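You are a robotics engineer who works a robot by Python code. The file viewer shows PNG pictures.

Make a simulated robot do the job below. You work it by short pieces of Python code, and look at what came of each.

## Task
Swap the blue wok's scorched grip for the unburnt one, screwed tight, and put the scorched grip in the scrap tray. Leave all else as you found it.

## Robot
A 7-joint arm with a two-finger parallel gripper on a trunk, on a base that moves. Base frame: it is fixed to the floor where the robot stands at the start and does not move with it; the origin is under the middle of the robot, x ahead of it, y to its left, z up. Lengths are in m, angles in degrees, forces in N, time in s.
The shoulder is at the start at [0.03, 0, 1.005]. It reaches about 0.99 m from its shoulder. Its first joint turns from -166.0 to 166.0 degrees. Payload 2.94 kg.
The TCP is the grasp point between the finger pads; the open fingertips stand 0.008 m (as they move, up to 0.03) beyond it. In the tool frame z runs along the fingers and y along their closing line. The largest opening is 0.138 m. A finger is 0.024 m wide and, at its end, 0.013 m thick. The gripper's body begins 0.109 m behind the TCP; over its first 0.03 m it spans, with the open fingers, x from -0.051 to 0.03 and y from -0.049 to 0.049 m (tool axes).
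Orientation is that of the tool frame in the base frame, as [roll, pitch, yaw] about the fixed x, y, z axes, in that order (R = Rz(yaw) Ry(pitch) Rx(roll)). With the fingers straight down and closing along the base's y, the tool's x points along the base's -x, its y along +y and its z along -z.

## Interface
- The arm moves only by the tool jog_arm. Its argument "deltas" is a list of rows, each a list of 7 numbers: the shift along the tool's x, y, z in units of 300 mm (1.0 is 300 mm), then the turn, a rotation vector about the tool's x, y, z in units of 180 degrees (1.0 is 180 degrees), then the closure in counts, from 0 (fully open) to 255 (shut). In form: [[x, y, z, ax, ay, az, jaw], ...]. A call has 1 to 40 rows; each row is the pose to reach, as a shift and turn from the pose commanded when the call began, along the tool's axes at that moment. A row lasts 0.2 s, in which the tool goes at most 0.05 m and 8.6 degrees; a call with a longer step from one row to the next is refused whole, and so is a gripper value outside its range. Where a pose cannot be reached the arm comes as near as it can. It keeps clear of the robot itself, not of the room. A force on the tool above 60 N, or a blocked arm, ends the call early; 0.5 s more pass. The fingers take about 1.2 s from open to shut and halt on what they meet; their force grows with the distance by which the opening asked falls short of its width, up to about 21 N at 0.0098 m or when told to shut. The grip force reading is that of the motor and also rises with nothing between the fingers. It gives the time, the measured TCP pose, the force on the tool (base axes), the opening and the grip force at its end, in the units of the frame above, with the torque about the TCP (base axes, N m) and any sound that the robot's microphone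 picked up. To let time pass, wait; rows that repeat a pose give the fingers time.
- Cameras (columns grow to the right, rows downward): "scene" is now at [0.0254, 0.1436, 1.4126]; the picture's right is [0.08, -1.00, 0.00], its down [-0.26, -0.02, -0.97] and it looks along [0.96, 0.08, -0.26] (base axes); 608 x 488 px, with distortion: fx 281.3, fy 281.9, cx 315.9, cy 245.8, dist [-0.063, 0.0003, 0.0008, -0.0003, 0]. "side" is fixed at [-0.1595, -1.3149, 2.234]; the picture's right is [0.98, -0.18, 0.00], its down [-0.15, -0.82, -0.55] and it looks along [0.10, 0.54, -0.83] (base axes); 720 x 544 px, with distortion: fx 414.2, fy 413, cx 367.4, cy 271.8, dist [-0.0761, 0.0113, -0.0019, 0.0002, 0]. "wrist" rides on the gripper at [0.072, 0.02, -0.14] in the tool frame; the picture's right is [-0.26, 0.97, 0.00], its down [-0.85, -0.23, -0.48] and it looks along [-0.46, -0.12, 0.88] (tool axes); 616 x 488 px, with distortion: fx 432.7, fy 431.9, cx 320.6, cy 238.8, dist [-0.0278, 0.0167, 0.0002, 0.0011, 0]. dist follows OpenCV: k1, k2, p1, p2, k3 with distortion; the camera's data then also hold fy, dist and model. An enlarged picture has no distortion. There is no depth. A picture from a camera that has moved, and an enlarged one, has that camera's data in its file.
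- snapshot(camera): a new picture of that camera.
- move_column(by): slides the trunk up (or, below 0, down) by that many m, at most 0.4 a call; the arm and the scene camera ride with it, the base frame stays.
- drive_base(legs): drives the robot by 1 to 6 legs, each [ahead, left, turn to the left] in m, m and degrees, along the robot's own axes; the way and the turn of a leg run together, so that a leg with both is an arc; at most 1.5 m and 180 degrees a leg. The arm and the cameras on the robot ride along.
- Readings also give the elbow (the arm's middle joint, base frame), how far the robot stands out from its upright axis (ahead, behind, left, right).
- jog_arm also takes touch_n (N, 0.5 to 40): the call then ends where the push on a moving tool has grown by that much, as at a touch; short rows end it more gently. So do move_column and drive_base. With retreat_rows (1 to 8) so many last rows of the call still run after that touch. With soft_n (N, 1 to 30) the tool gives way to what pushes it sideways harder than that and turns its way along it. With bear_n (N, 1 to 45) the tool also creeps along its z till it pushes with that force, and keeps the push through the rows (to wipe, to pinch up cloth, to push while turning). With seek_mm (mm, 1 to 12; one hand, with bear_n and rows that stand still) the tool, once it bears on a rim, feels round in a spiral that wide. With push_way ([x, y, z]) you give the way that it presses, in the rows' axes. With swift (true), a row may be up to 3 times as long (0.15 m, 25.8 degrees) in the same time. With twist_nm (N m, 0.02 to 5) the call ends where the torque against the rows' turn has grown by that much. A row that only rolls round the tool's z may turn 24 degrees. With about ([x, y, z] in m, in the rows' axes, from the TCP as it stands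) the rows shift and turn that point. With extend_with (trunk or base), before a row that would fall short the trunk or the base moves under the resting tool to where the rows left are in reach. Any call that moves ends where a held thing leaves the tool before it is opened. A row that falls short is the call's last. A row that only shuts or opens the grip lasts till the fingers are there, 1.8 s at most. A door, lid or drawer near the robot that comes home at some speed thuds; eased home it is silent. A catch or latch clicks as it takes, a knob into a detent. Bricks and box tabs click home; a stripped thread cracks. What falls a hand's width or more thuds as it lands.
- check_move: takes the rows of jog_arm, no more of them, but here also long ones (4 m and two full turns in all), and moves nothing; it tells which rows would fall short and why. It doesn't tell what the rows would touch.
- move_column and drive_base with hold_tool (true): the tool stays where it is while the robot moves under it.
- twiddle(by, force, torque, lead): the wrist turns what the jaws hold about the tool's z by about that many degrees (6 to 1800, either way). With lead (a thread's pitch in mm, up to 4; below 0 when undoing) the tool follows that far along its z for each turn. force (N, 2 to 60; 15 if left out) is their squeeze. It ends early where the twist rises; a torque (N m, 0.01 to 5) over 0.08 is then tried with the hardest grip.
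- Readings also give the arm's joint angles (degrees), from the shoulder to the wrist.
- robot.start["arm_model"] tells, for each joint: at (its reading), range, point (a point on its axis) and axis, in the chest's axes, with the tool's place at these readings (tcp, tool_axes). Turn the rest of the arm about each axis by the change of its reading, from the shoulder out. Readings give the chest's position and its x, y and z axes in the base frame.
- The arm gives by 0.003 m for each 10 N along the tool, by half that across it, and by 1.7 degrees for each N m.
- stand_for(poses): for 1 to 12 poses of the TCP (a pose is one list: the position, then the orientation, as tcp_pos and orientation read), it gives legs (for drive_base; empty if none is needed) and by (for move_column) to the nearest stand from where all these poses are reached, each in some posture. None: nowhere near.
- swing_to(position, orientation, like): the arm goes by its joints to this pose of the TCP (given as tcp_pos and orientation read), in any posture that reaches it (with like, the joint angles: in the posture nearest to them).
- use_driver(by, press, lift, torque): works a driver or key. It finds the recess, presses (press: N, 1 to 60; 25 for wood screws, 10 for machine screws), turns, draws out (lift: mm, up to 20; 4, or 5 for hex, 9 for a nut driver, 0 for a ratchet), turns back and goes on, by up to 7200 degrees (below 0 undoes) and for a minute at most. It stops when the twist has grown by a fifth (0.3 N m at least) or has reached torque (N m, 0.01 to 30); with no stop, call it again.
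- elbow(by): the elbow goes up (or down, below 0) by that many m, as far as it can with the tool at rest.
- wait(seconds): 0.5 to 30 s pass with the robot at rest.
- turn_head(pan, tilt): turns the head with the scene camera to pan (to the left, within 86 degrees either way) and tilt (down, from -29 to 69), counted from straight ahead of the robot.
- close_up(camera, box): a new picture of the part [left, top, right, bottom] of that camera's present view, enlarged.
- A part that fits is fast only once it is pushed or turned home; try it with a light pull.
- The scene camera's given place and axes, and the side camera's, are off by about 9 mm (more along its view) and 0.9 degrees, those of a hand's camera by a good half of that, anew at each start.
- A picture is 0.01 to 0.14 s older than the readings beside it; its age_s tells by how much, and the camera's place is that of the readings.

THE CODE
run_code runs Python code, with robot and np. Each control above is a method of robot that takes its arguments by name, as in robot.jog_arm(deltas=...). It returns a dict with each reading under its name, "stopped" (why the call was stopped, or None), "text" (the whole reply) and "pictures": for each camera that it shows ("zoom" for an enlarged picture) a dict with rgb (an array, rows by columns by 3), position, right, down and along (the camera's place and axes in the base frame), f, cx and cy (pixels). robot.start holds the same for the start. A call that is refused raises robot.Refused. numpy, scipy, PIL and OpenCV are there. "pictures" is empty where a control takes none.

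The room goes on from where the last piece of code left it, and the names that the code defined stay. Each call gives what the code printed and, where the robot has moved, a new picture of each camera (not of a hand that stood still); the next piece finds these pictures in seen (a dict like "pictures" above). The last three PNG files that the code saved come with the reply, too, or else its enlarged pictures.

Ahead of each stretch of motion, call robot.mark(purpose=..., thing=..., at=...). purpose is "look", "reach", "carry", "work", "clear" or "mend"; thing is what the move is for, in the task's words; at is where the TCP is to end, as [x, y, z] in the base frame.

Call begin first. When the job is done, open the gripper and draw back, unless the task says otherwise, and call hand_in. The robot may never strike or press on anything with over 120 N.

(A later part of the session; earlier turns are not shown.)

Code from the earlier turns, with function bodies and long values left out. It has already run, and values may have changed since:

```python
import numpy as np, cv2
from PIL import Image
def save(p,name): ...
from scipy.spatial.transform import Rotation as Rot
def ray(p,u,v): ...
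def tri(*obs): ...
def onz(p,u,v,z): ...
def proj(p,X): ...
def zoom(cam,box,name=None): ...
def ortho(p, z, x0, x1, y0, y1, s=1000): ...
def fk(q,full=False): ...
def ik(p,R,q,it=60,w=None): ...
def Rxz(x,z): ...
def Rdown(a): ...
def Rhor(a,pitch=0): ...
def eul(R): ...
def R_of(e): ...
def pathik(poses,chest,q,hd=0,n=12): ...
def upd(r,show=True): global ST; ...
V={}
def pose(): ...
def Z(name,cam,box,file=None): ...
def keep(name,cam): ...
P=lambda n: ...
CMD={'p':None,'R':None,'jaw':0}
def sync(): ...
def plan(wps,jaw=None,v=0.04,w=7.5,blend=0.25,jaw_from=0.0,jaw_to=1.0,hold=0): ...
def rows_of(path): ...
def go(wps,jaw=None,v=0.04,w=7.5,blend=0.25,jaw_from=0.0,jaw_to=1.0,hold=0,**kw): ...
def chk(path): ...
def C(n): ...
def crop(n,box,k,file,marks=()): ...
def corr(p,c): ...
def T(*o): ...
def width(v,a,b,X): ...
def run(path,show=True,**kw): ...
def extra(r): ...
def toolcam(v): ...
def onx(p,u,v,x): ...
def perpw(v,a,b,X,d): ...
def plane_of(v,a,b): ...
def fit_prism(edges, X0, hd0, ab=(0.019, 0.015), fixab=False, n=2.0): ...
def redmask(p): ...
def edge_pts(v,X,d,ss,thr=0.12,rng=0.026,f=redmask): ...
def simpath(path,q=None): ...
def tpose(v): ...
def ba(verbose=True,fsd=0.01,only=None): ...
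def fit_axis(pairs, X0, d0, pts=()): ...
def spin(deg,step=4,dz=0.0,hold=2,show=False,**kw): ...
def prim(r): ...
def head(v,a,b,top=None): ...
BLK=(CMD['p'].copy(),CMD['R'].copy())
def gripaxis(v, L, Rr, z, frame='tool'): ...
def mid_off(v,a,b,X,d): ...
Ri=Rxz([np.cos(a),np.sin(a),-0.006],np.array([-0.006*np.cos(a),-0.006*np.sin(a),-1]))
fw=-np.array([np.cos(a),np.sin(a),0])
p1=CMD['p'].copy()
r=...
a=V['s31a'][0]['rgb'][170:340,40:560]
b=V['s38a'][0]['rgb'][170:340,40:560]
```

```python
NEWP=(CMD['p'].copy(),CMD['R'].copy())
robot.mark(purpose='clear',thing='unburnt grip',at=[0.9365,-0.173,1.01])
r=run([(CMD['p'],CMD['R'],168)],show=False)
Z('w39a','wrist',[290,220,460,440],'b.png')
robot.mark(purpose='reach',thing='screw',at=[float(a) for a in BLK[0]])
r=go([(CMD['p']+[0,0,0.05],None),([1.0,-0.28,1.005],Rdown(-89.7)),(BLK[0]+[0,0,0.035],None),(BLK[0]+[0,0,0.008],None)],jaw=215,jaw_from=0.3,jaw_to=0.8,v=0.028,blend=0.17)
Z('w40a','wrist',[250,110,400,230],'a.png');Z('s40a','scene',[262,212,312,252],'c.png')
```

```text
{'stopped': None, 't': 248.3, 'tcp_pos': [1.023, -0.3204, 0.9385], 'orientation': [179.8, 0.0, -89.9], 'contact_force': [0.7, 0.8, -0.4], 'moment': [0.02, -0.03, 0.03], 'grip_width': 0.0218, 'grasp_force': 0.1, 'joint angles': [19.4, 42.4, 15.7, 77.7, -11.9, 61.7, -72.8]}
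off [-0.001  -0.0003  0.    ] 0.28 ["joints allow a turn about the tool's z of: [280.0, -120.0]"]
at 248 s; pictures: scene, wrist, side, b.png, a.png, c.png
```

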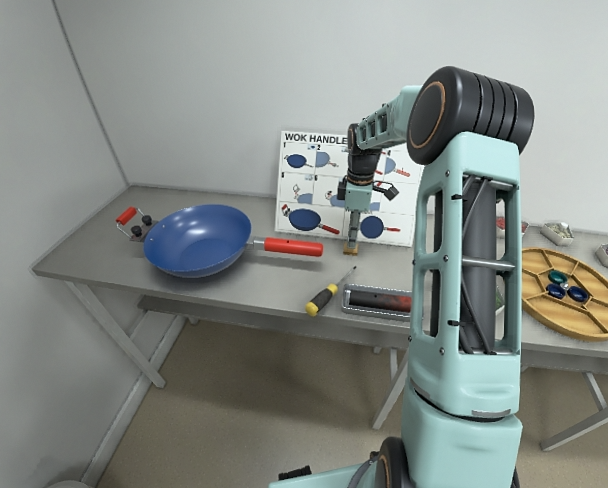

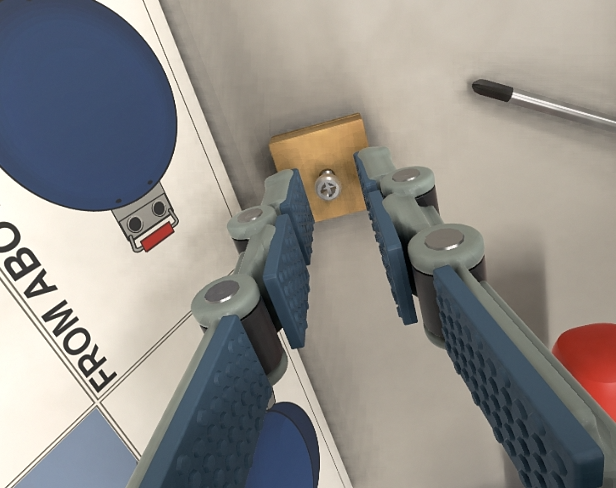

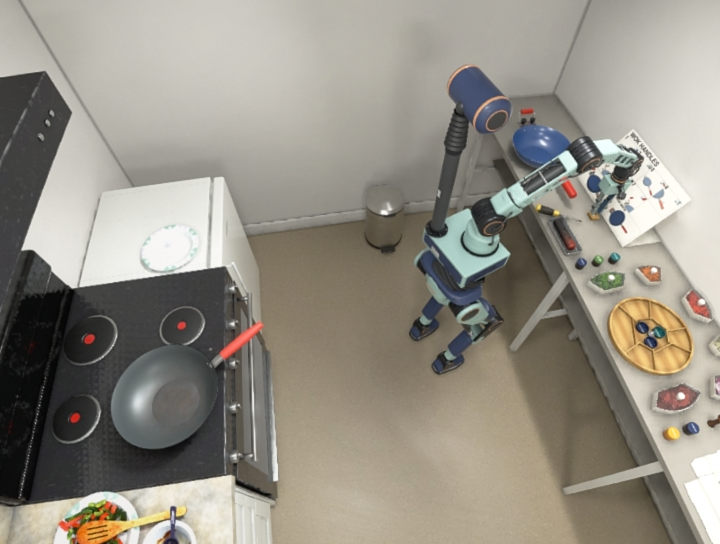

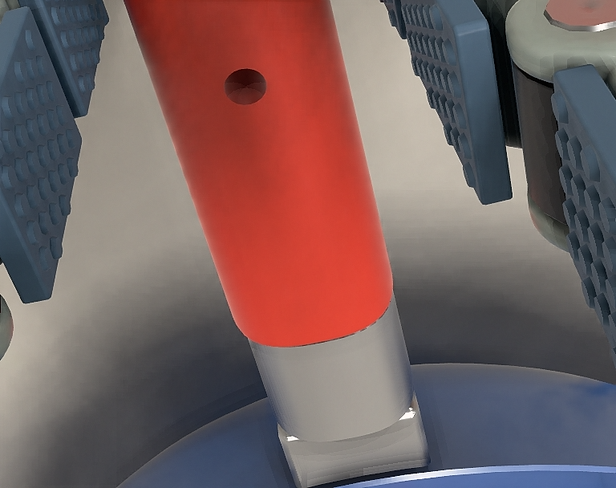

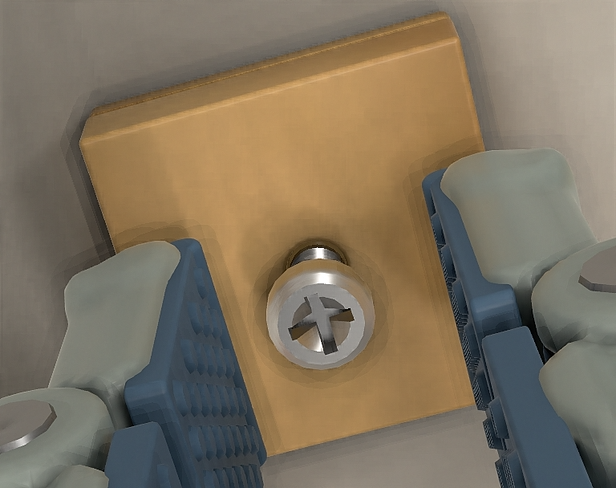

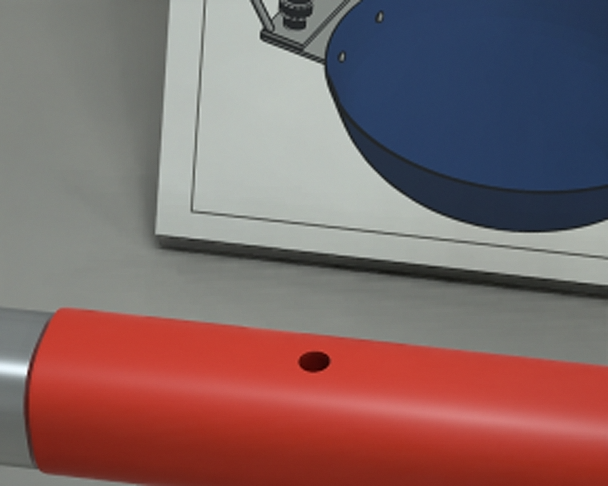

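```python
def blockz(v,a,b,L=0.04):
    tc=toolcam(v);p=onz(tc,*a,0.04);q=onz(tc,*b,0.04);return tc['position'][2]+(0.04-tc['position'][2])*L/np.linalg.norm(p-q)
z28=blockz('w28a',(94,149),(490,44));z40=blockz('w40a',(81,143),(459,40));print(z28,z40)
h=onz(toolcam('w40a'),322,324,0.0233+z40-z28);print(h)
r=go([(CMD['p']+CMD['R']@[h[0],h[1],h[2]-0.0231],None)],jaw=222,v=0.003)
r=run([(CMD['p'],CMD['R'],255)])
Z('w41a','wrist',[250,110,400,230],'a.png')
```

```text
0.039241799206344685 0.04700810222582247
[-0.0016 -0.0022  0.0311]
{'stopped': None, 't': 249.7, 'tcp_pos': [1.0263, -0.3174, 0.9289], 'orientation': [179.8, 0.0, -89.9], 'contact_force': [-0.3, 0.2, -1.6], 'moment': [0.0, 0.03, -0.01], 'grip_width': 0.0184, 'grasp_force': 0.1, 'joint angles': [19.0, 43.7, 15.6, 76.8, -12.1, 61.3, -72.5]}
off [ 0.0004  0.0012 -0.0016] 0.2 ["joints allow a turn about the tool's z of: [280.0, -120.0]"]
{'stopped': None, 't': 250.4, 'tcp_pos': [1.0262, -0.3175, 0.9289], 'orientation': [179.8, 0.0, -89.9], 'contact_force': [1.2, 0.2, -0.6], 'moment': [-0.02, -0.01, 0.01], 'grip_width': 0.011, 'grasp_force': 21.1, 'joint angles': [19.0, 43.7, 15.6, 76.8, -12.2, 61.3, -72.5]}
off [ 0.0002  0.0007 -0.0011] 0.14 ['mean force: [-0.21, -0.31, -0.01]', "joints allow a turn about the tool's z of: [280.0, -120.0]"]
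at 250 s; pictures: scene, wrist, side, a.png
```

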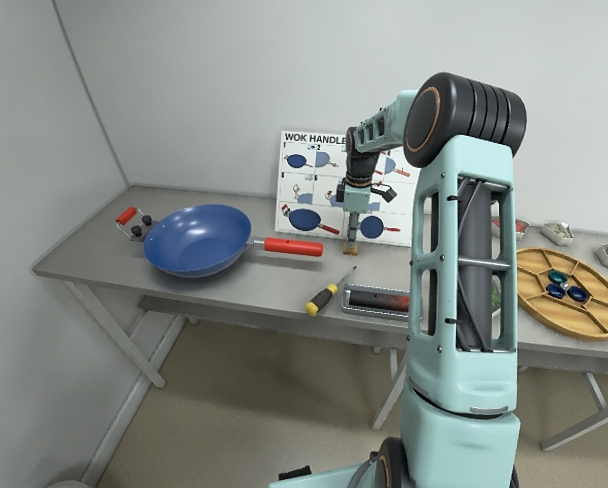

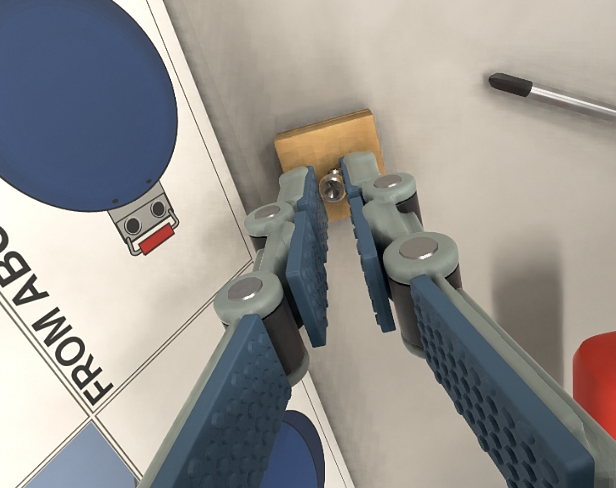

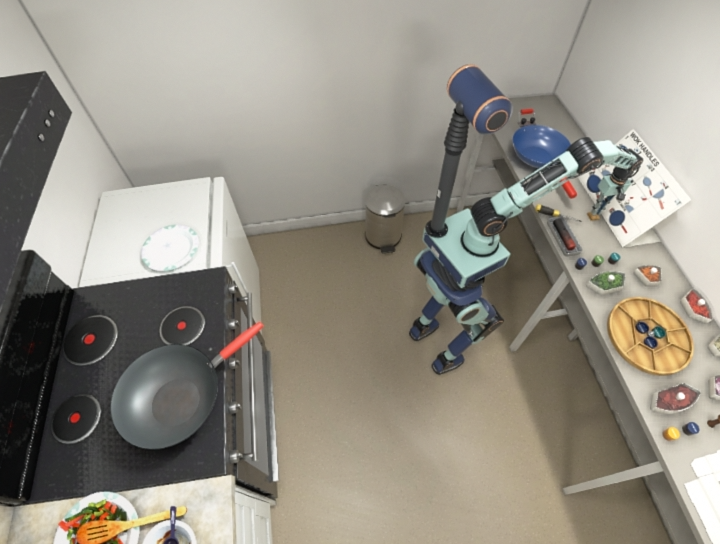

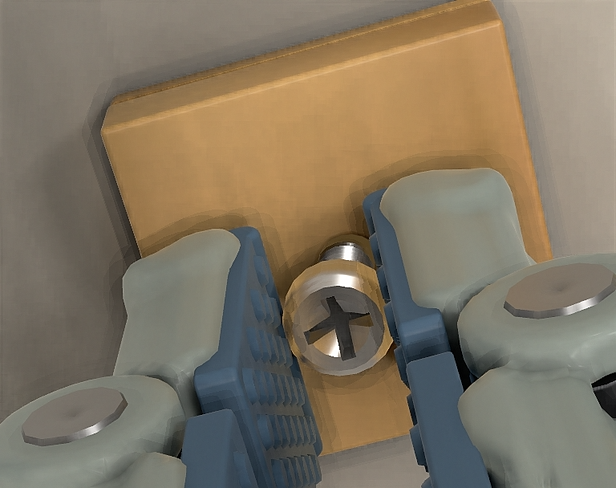

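```python
robot.mark(purpose='carry',thing='screw (into the unburnt grip)',at=[0.9368,-0.1575,0.996])
r=go([(CMD['p']+[0.0008,0.0005,0.014],None)],v=0.004,show=False)
Z('w42a','wrist',[250,110,400,230],'b.png')
HOLE=onz(C('s40a'),314,361,0.9652);print(HOLE)
r=go([(CMD['p']+[-0.005,0.01,0.06],None),([0.96,-0.2,1.035],Rdown(-90)),([0.9372,-0.1572,1.03],None),([0.9372,-0.1572,1.017],None)],v=0.025,blend=0.17)
Z('w43a','wrist',[250,110,400,230],'a.png');Z('s43a','scene',[262,212,312,252],'c.png')
```

```text
[ 0.9372 -0.1567  0.9652]
{'stopped': None, 't': 254.7, 'tcp_pos': [0.9357, -0.1572, 1.0172], 'orientation': [179.8, 0.0, -89.9], 'contact_force': [-0.3, 0.5, 0.1], 'moment': [-0.01, -0.02, 0.01], 'grip_width': 0.011, 'grasp_force': 21.0, 'joint angles': [3.7, 33.4, 18.8, 79.9, -10.9, 68.7, -54.7]}
off [-0.0015  0.      0.0002] 0.22 ["joints allow a turn about the tool's z of: [270.0, -140.0]"]
at 255 s; pictures: scene, wrist, side, b.png, a.png, c.png
```

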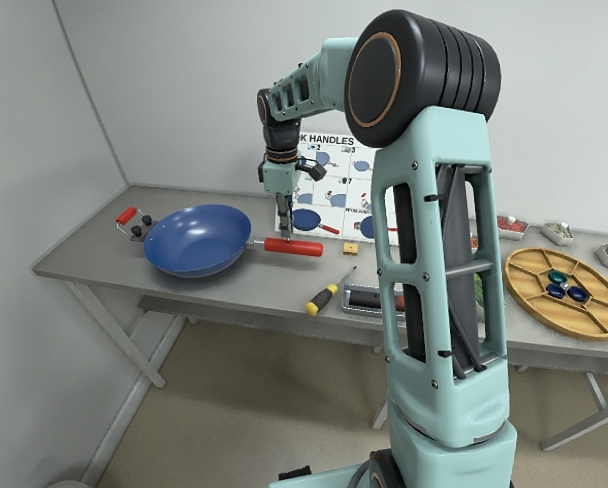

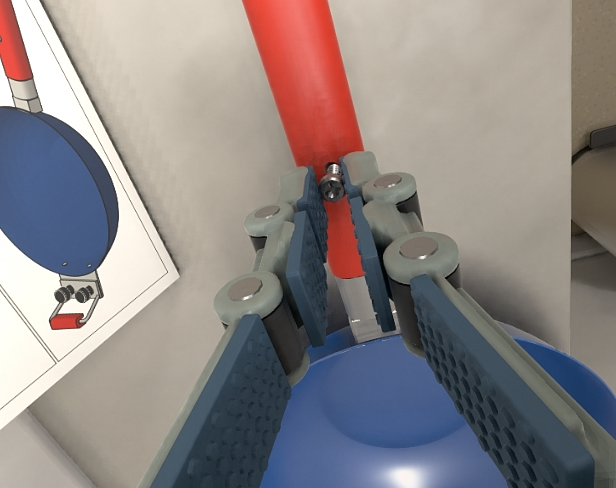

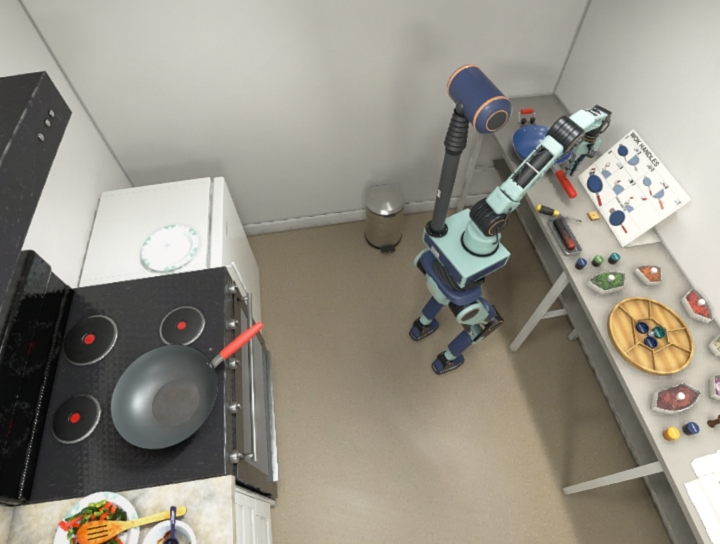

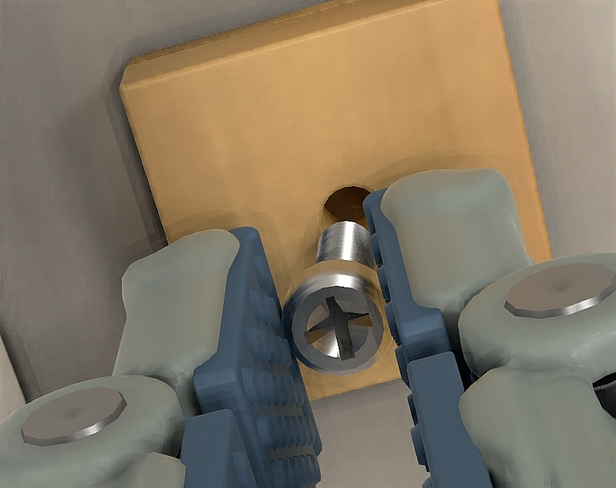

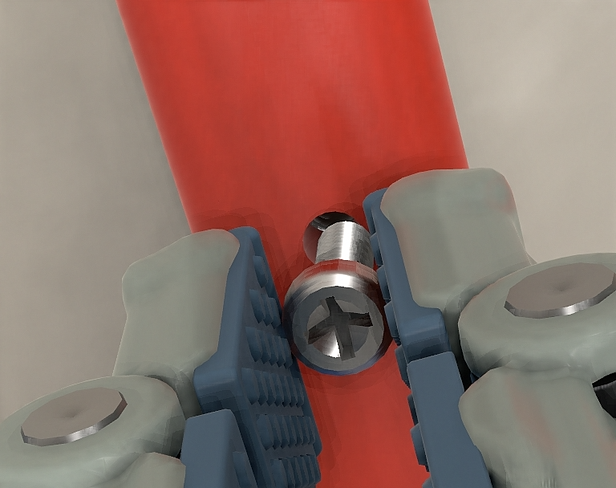

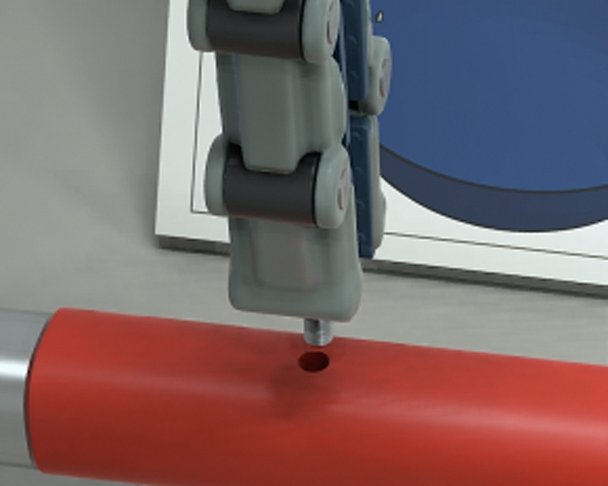

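```python
st=T(('w43a',345,241),('s43a',317.5,341));ho=T(('w43a',332.5,238),('s43a',314,361));print(st,ho,ho[0]-st[0])
t,R=tpose('w43a');stt=R.T@(st[0]-t);hd_=onz(toolcam('w43a'),338,326,stt[2]-0.0225);print('tip',stt,'head',hd_,'hole',R.T@(ho[0]-t))
ax=(stt-hd_)/np.linalg.norm(stt-hd_);print(np.degrees(ax))
```

```text
(array([ 0.9341, -0.1587,  0.9736]), [0.0, 0.0]) (array([ 0.9357, -0.157 ,  0.9666]), [0.0001, 0.0001]) [ 0.0016  0.0016 -0.007 ]
tip [0.0016 0.0015 0.0436] head [0.0018 0.     0.0211] hole [ 0.     -0.0001  0.0506]
[-0.3476  3.7172 57.174 ]
at 255 s; pictures: none, as the robot has not moved
```

```python
Rc=CMD['R'];w_=Rc@ax;k=np.cross(w_,[0,0,-1]);Rn=Rot.from_rotvec(k).as_matrix()@Rc
tipw=CMD['p']+Rc@stt+(ho[0]-st[0])   # tip at the hole's mouth
print(tipw,eul(Rn))
r=go([(tipw+[0,0,0.003]-Rn@stt,Rn)],v=0.002,w=1.5,show=False)
Z('w44a','wrist',[250,110,400,230],'b.png');Z('s44a','scene',[262,212,312,252],'a.png')
```

```text
[ 0.9368 -0.1572  0.9664] [-176.2829   -0.3473  -89.9815]
at 256 s; pictures: scene, wrist, side, b.png, a.png
```

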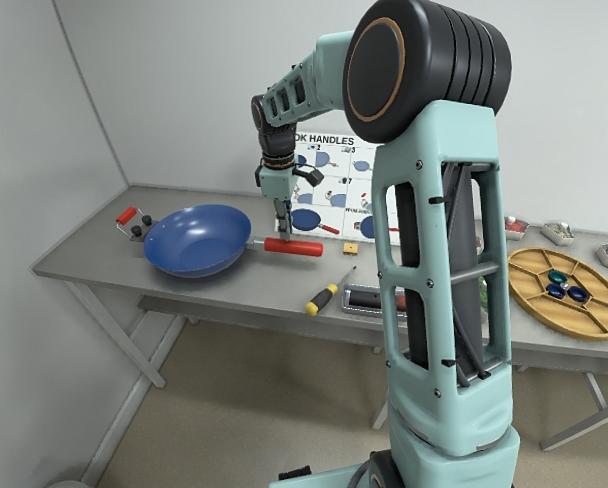

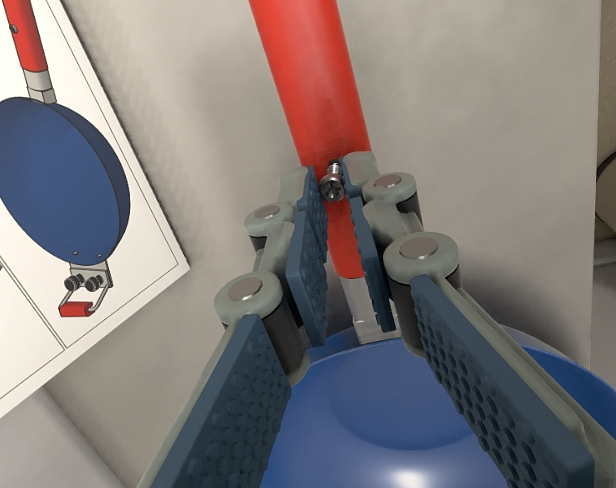

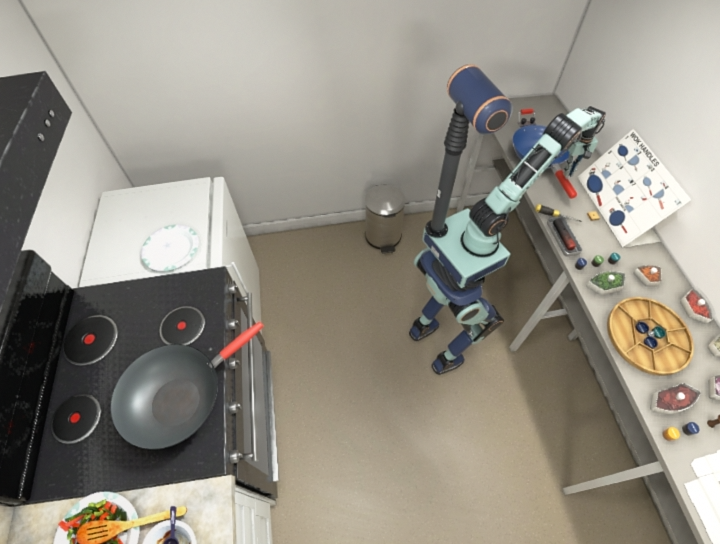

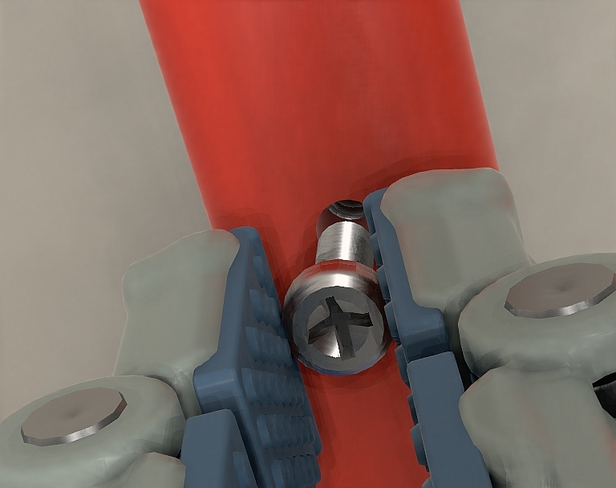

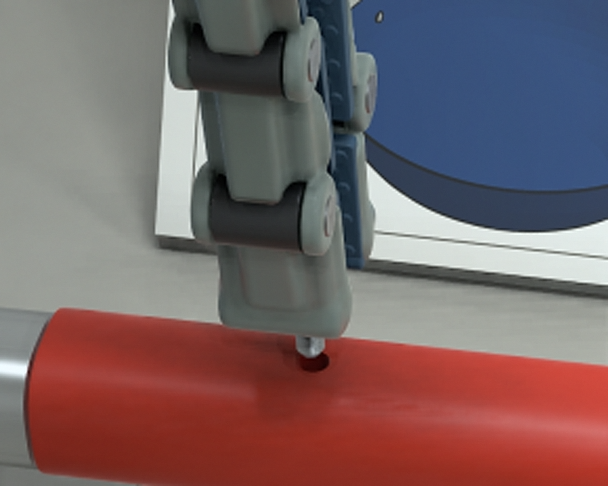

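```python
st=T(('w44a',345,241),('s44a',310.5,351));ho=T(('w44a',346,227),('s44a',314,361));dl=ho[0]-st[0];print(st,ho,dl)
p1=CMD['p']+[dl[0],dl[1],0]
r=go([(p1+[0,0,-0.001],None),(p1+[0,0,dl[2]-0.0185],None)],v=0.0018,blend=0.1,touch_n=2.5)
print(p1+[0,0,dl[2]])
Z('w45a','wrist',[250,110,400,230],'b.png');Z('s45a','scene',[262,212,312,252],'a.png')
```

```text
(array([ 0.9388, -0.1565,  0.9662]), [0.0009, 0.0009]) (array([ 0.9386, -0.1572,  0.9637]), [0.0009, 0.0009]) [-0.0002 -0.0007 -0.0025]
{'stopped': "stopped in row 12: the force on the tool changed by as much as was asked; the commanded pose now lies on the row's line, as far along as the tool got", 't': 259.0, 'tcp_pos': [0.9364, -0.1555, 0.997], 'orientation': [-176.3, -0.3, -89.8], 'contact_force': [0.8, -0.3, 0.1], 'moment': [-0.02, -0.02, 0.01], 'grip_width': 0.011, 'grasp_force': 21.7, 'joint angles': [2.5, 32.0, 17.9, 86.0, -13.3, 61.0, -52.1]}
off [0.0008 0.0004 0.005 ] 0.13 ["joints allow a turn about the tool's z of: [270.0, -150.0]", "stopped in row 12: the force on the tool changed by as much as was asked; the commanded pose now lies on the row's line, as far along as the tool got"]
[ 0.9356 -0.1559  1.0105]
at 259 s; pictures: scene, wrist, side, b.png, a.png
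```

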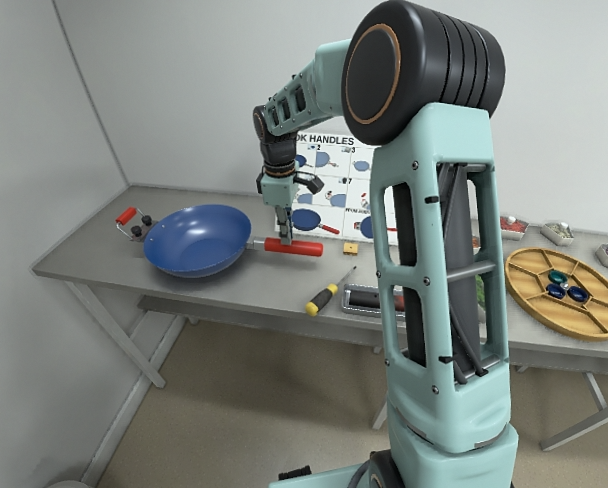

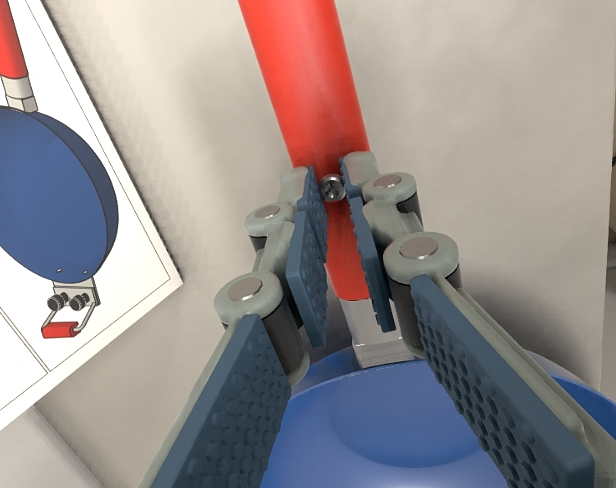

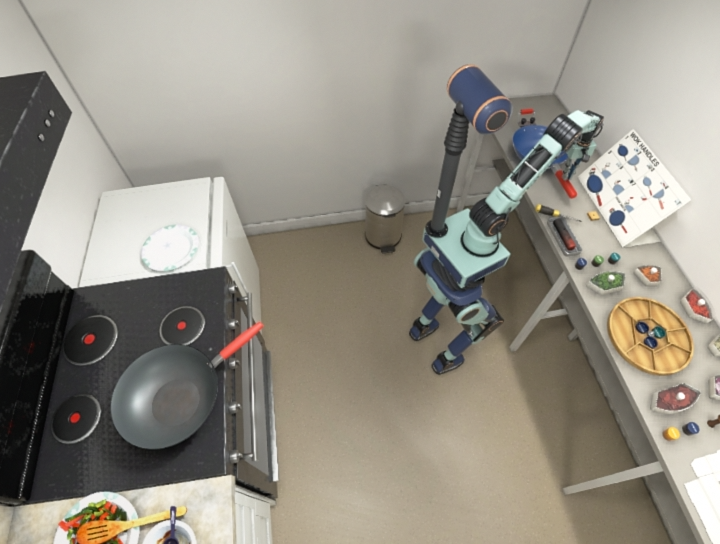

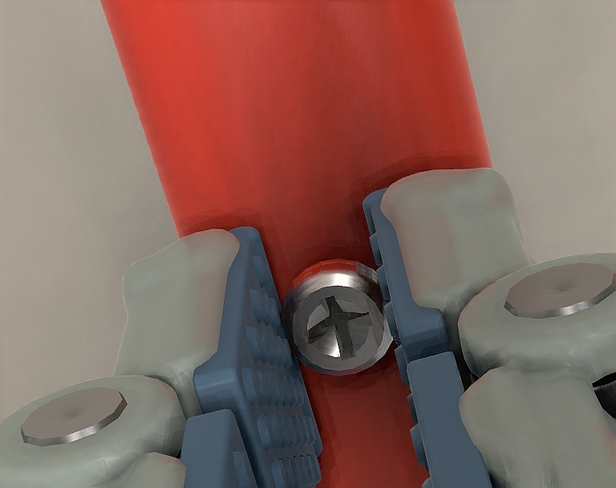

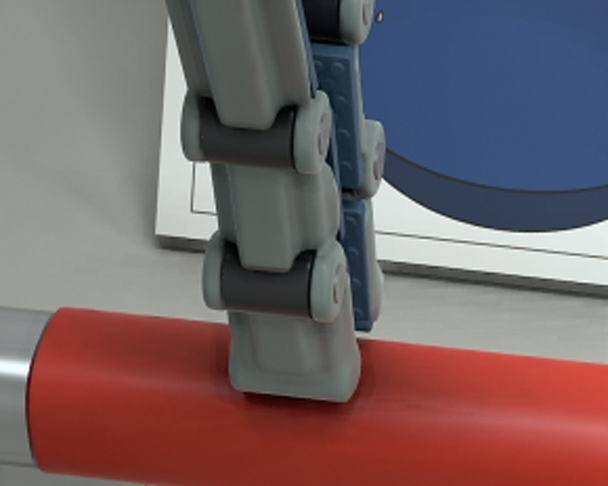

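```python
hw=CMD['p']+CMD['R']@np.array([0.0012,0,0.0228])
Rv=Rdown(-90)
r=run([(CMD['p'],CMD['R'],222)],show=False)
r=go([(hw-Rv@np.array([0,0,0.0232]),Rv)],v=0.002,w=2)
Z('w46a','wrist',[250,110,400,230],'b.png');Z('s46a','scene',[262,212,312,252],'a.png');print(tpose('w46a')[0])
```

```text
{'stopped': None, 't': 260.6, 'tcp_pos': [0.9377, -0.157, 0.9964], 'orientation': [-179.9, -0.2, -90.3], 'contact_force': [-0.2, -0.1, 0.2], 'moment': [0.03, 0.03, 0.0], 'grip_width': 0.0181, 'grasp_force': 0.1, 'joint angles': [3.4, 34.2, 18.4, 82.2, -11.6, 65.3, -53.6]}
off [-0.0002 -0.0002 -0.0011] 0.37 ["joints allow a turn about the tool's z of: [270.0, -140.0]"]
[ 0.938  -0.1587  0.9967]
at 261 s; pictures: scene, wrist, side, b.png, a.png
```

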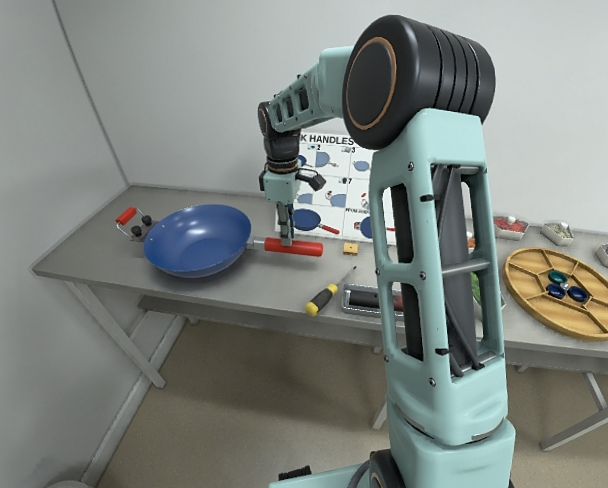

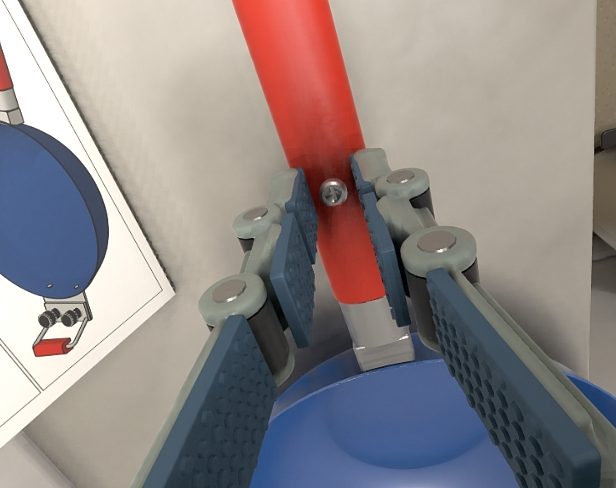

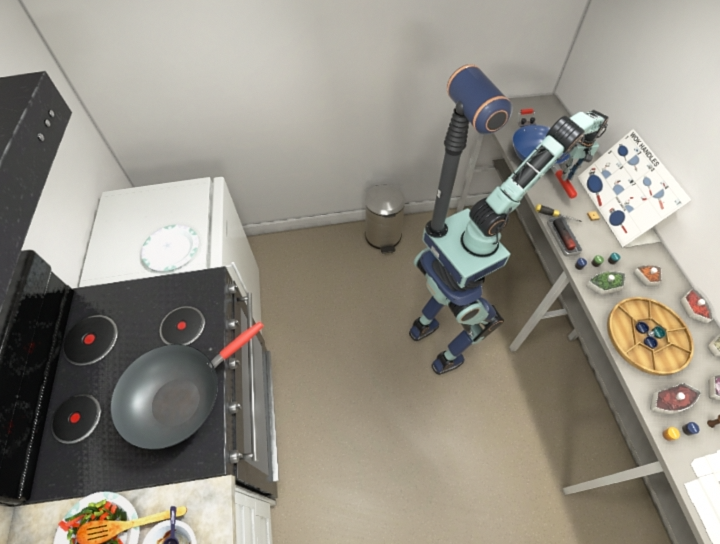

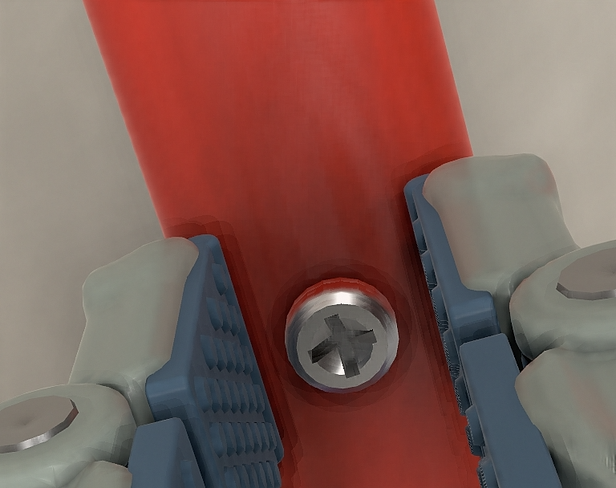

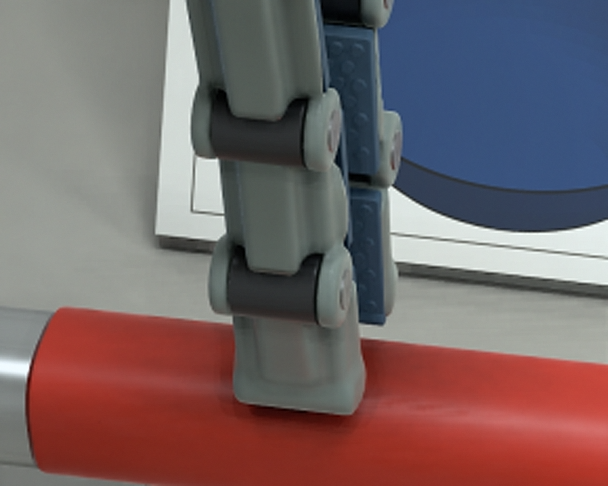

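```python
robot.mark(purpose='work',thing='screw (run it in)',at=[0.937,-0.157,0.993])
r=go([(CMD['p']+CMD['R']@[-0.0006,0,0.0008],None)],v=0.002,show=False)
r=prim(robot.twiddle(by=1800,force=12,lead=0.8))
CMD['jaw']=int(round(255*(1-r['grip_width']/0.1382)))
Z('w47a','wrist',[250,110,400,230],'b.png');Z('s47a','scene',[262,212,312,252],'a.png');print(tpose('w47a')[0])
```

```text
{'stopped': None, 't': 337.8, 'tcp_pos': [0.9364, -0.1578, 0.9939], 'orientation': [-179.9, -0.1, 162.7], 'contact_force': [-0.2, 0.7, 1.3], 'moment': [-0.01, 0.0, 0.02], 'grip_width': 0.0177, 'grasp_force': 0.0, 'joint angles': [-13.3, 33.5, -6.8, 82.2, 4.2, 64.7, 42.4]}
['mean force: [-0.01, 0.31, 1.36]', 'fingers rolled: 1234.0', 'strokes: 9']
[ 0.9352 -0.1581  0.9928]
at 338 s; pictures: scene, wrist, side, b.png, a.png
```

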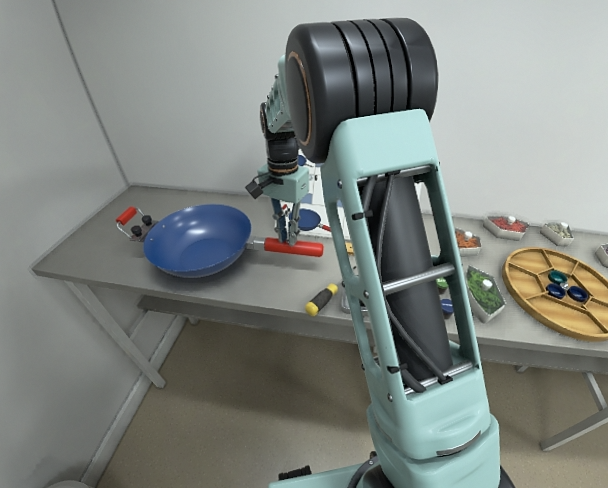

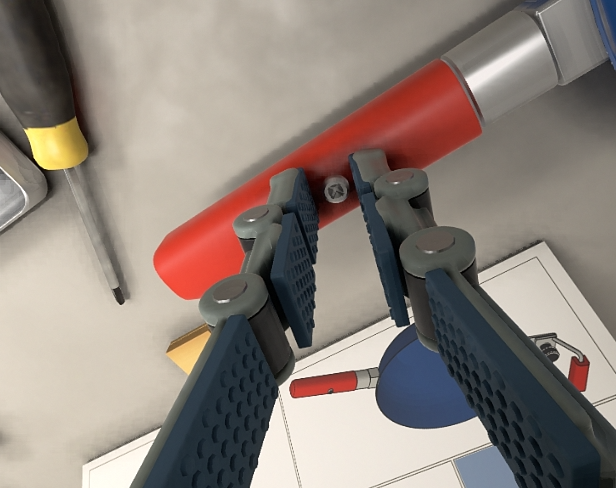

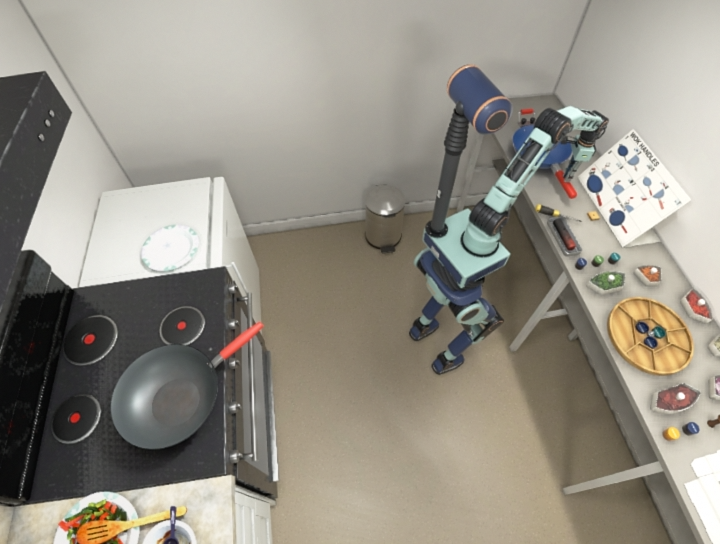

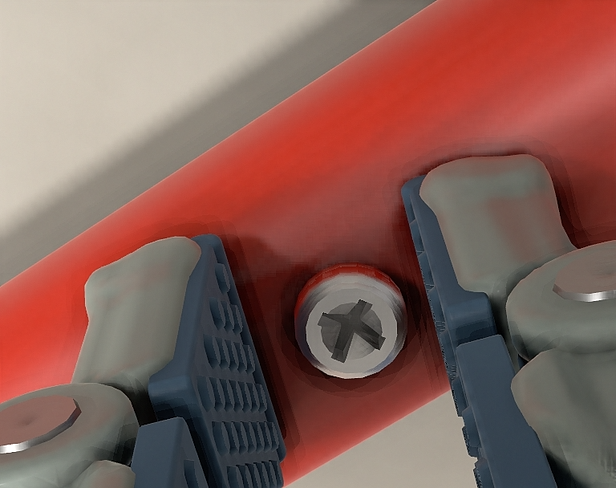

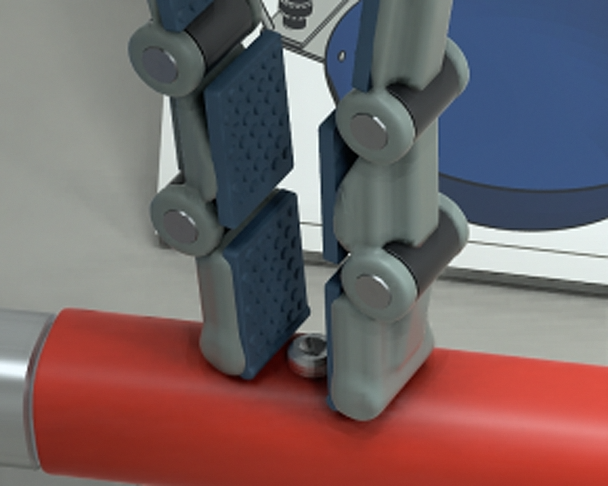

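```python
Z('w47b','wrist',[400,0,616,170],'a.png');Z('s47b','scene',[235,215,335,275],'b.png');Z('d47','side',[545,155,590,200],'c.png')
print(head('w47a',(295,320),(407,324)),onx(toolcam('w47a'),351,332,0),T(('w47a',351,332),('s47a',311,346)))
```

```text
[-0.0009  0.0008  0.0278] [0.     0.0009 0.0232] (array([ 0.9348, -0.1569,  0.9711]), [0.0, 0.0])
at 338 s; pictures: a.png, b.png, c.png
```

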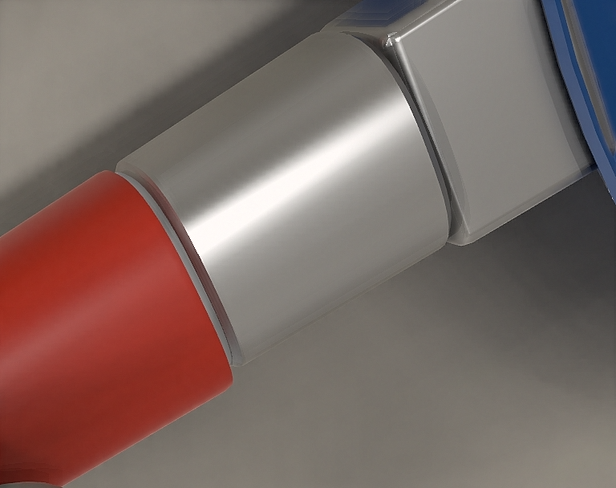

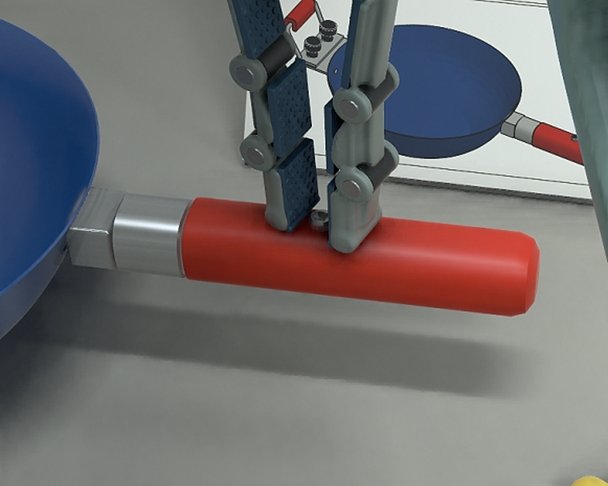

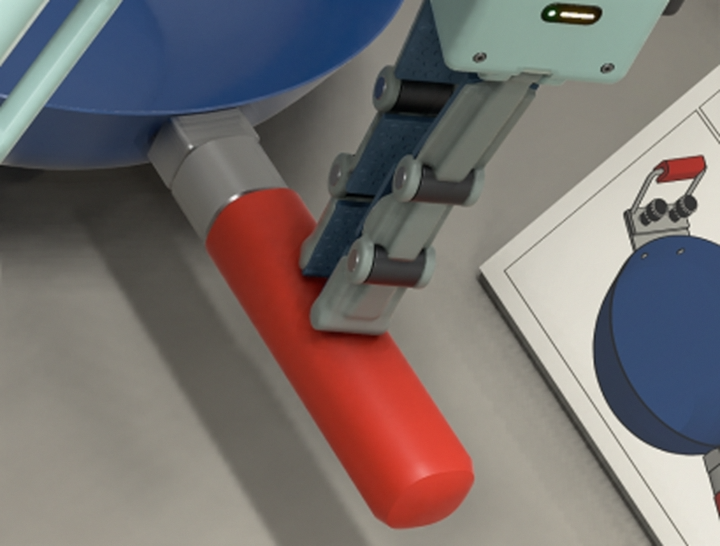

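```python
robot.mark(purpose='mend',thing='unburnt grip (slide back against the collar)',at=[0.9364,-0.1558,0.993])
r=go([(CMD['p']+[0,0,-0.0007],None),(CMD['p']+[0,0.0021,-0.0007],None)],v=0.0006,blend=0.05,hold=2)
Z('w48b','wrist',[400,0,616,170],'a.png');Z('s48b','scene',[235,215,335,275],'b.png');Z('w48a','wrist',[250,110,400,230],'c.png')
```

```text
{'stopped': None, 't': 339.6, 'tcp_pos': [0.937, -0.1565, 0.9944], 'orientation': [-179.9, 0.0, 162.7], 'contact_force': [0.3, -0.5, 2.4], 'moment': [-0.04, -0.04, 0.02], 'grip_width': 0.0171, 'grasp_force': 0.1, 'joint angles': [-13.5, 33.7, -6.8, 81.9, 4.1, 64.8, 42.6]}
off [ 0.0006 -0.0008  0.0012] 0.1 ['mean force: [0.98, -1.12, 2.87]', "joints allow a turn about the tool's z of: [160.0, -250.0]"]
at 340 s; pictures: scene, wrist, side, a.png, b.png, c.png
```

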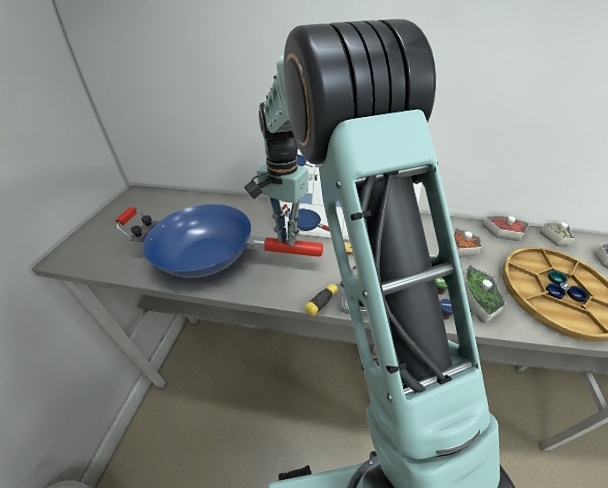

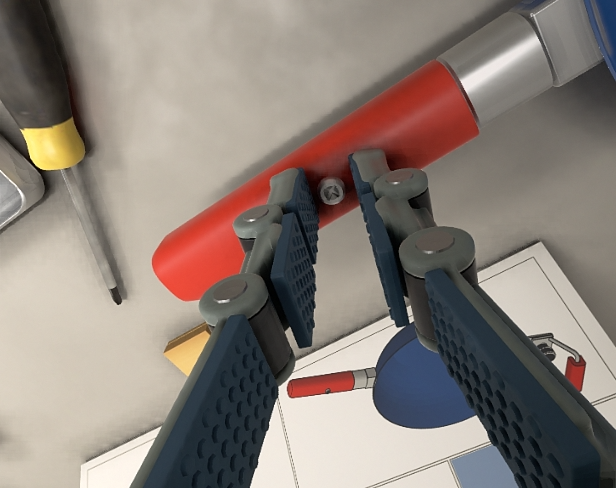

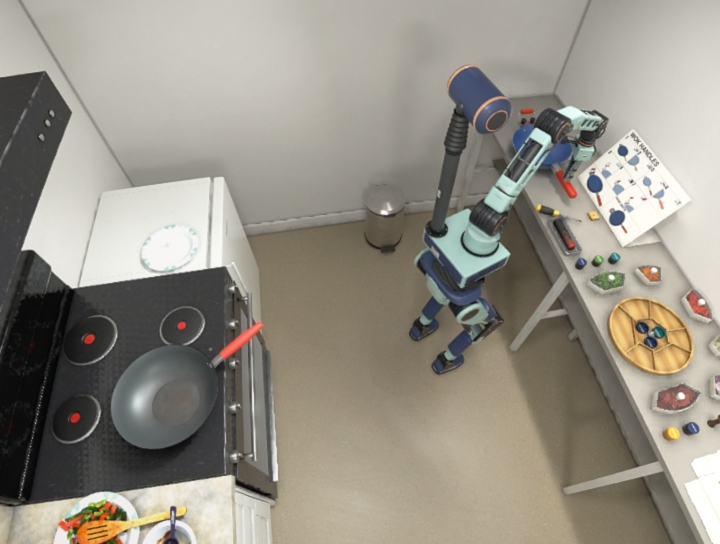

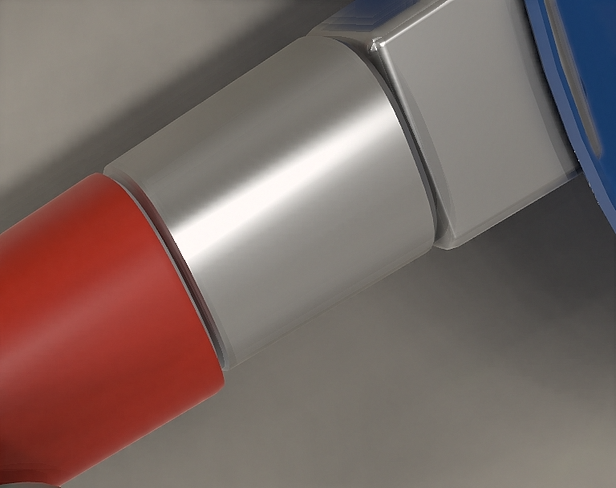

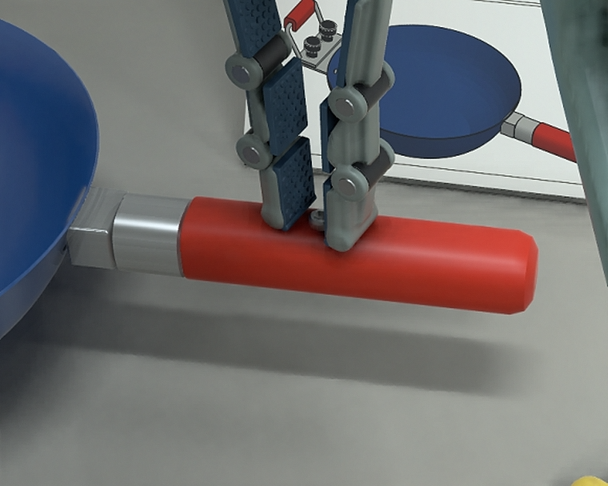

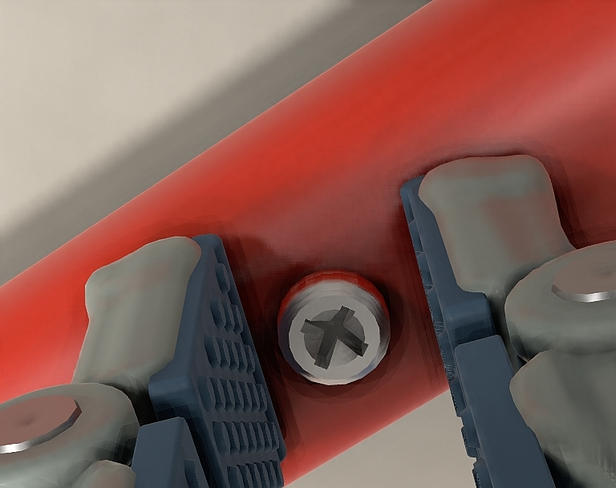

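```python
r=go([(CMD['p']+[0,0.0014,-0.0004],None)],v=0.0006,hold=2)
Z('w49b','wrist',[400,0,616,170],'a.png');Z('s49b','scene',[235,215,335,275],'b.png')
```

```text
{'stopped': None, 't': 341.1, 'tcp_pos': [0.9377, -0.1564, 0.9936], 'orientation': [-179.8, 0.0, 162.7], 'contact_force': [-0.1, -1.6, 4.2], 'moment': [-0.07, 0.0, -0.02], 'grip_width': 0.0171, 'grasp_force': 0.0, 'joint angles': [-13.6, 33.9, -6.9, 81.6, 4.0, 64.9, 42.8]}
off [ 0.0011 -0.0019  0.0004] 0.12 ['mean force: [0.7, -2.4, 4.74]', "joints allow a turn about the tool's z of: [160.0, -250.0]"]
at 341 s; pictures: scene, wrist, side, a.png, b.png
```

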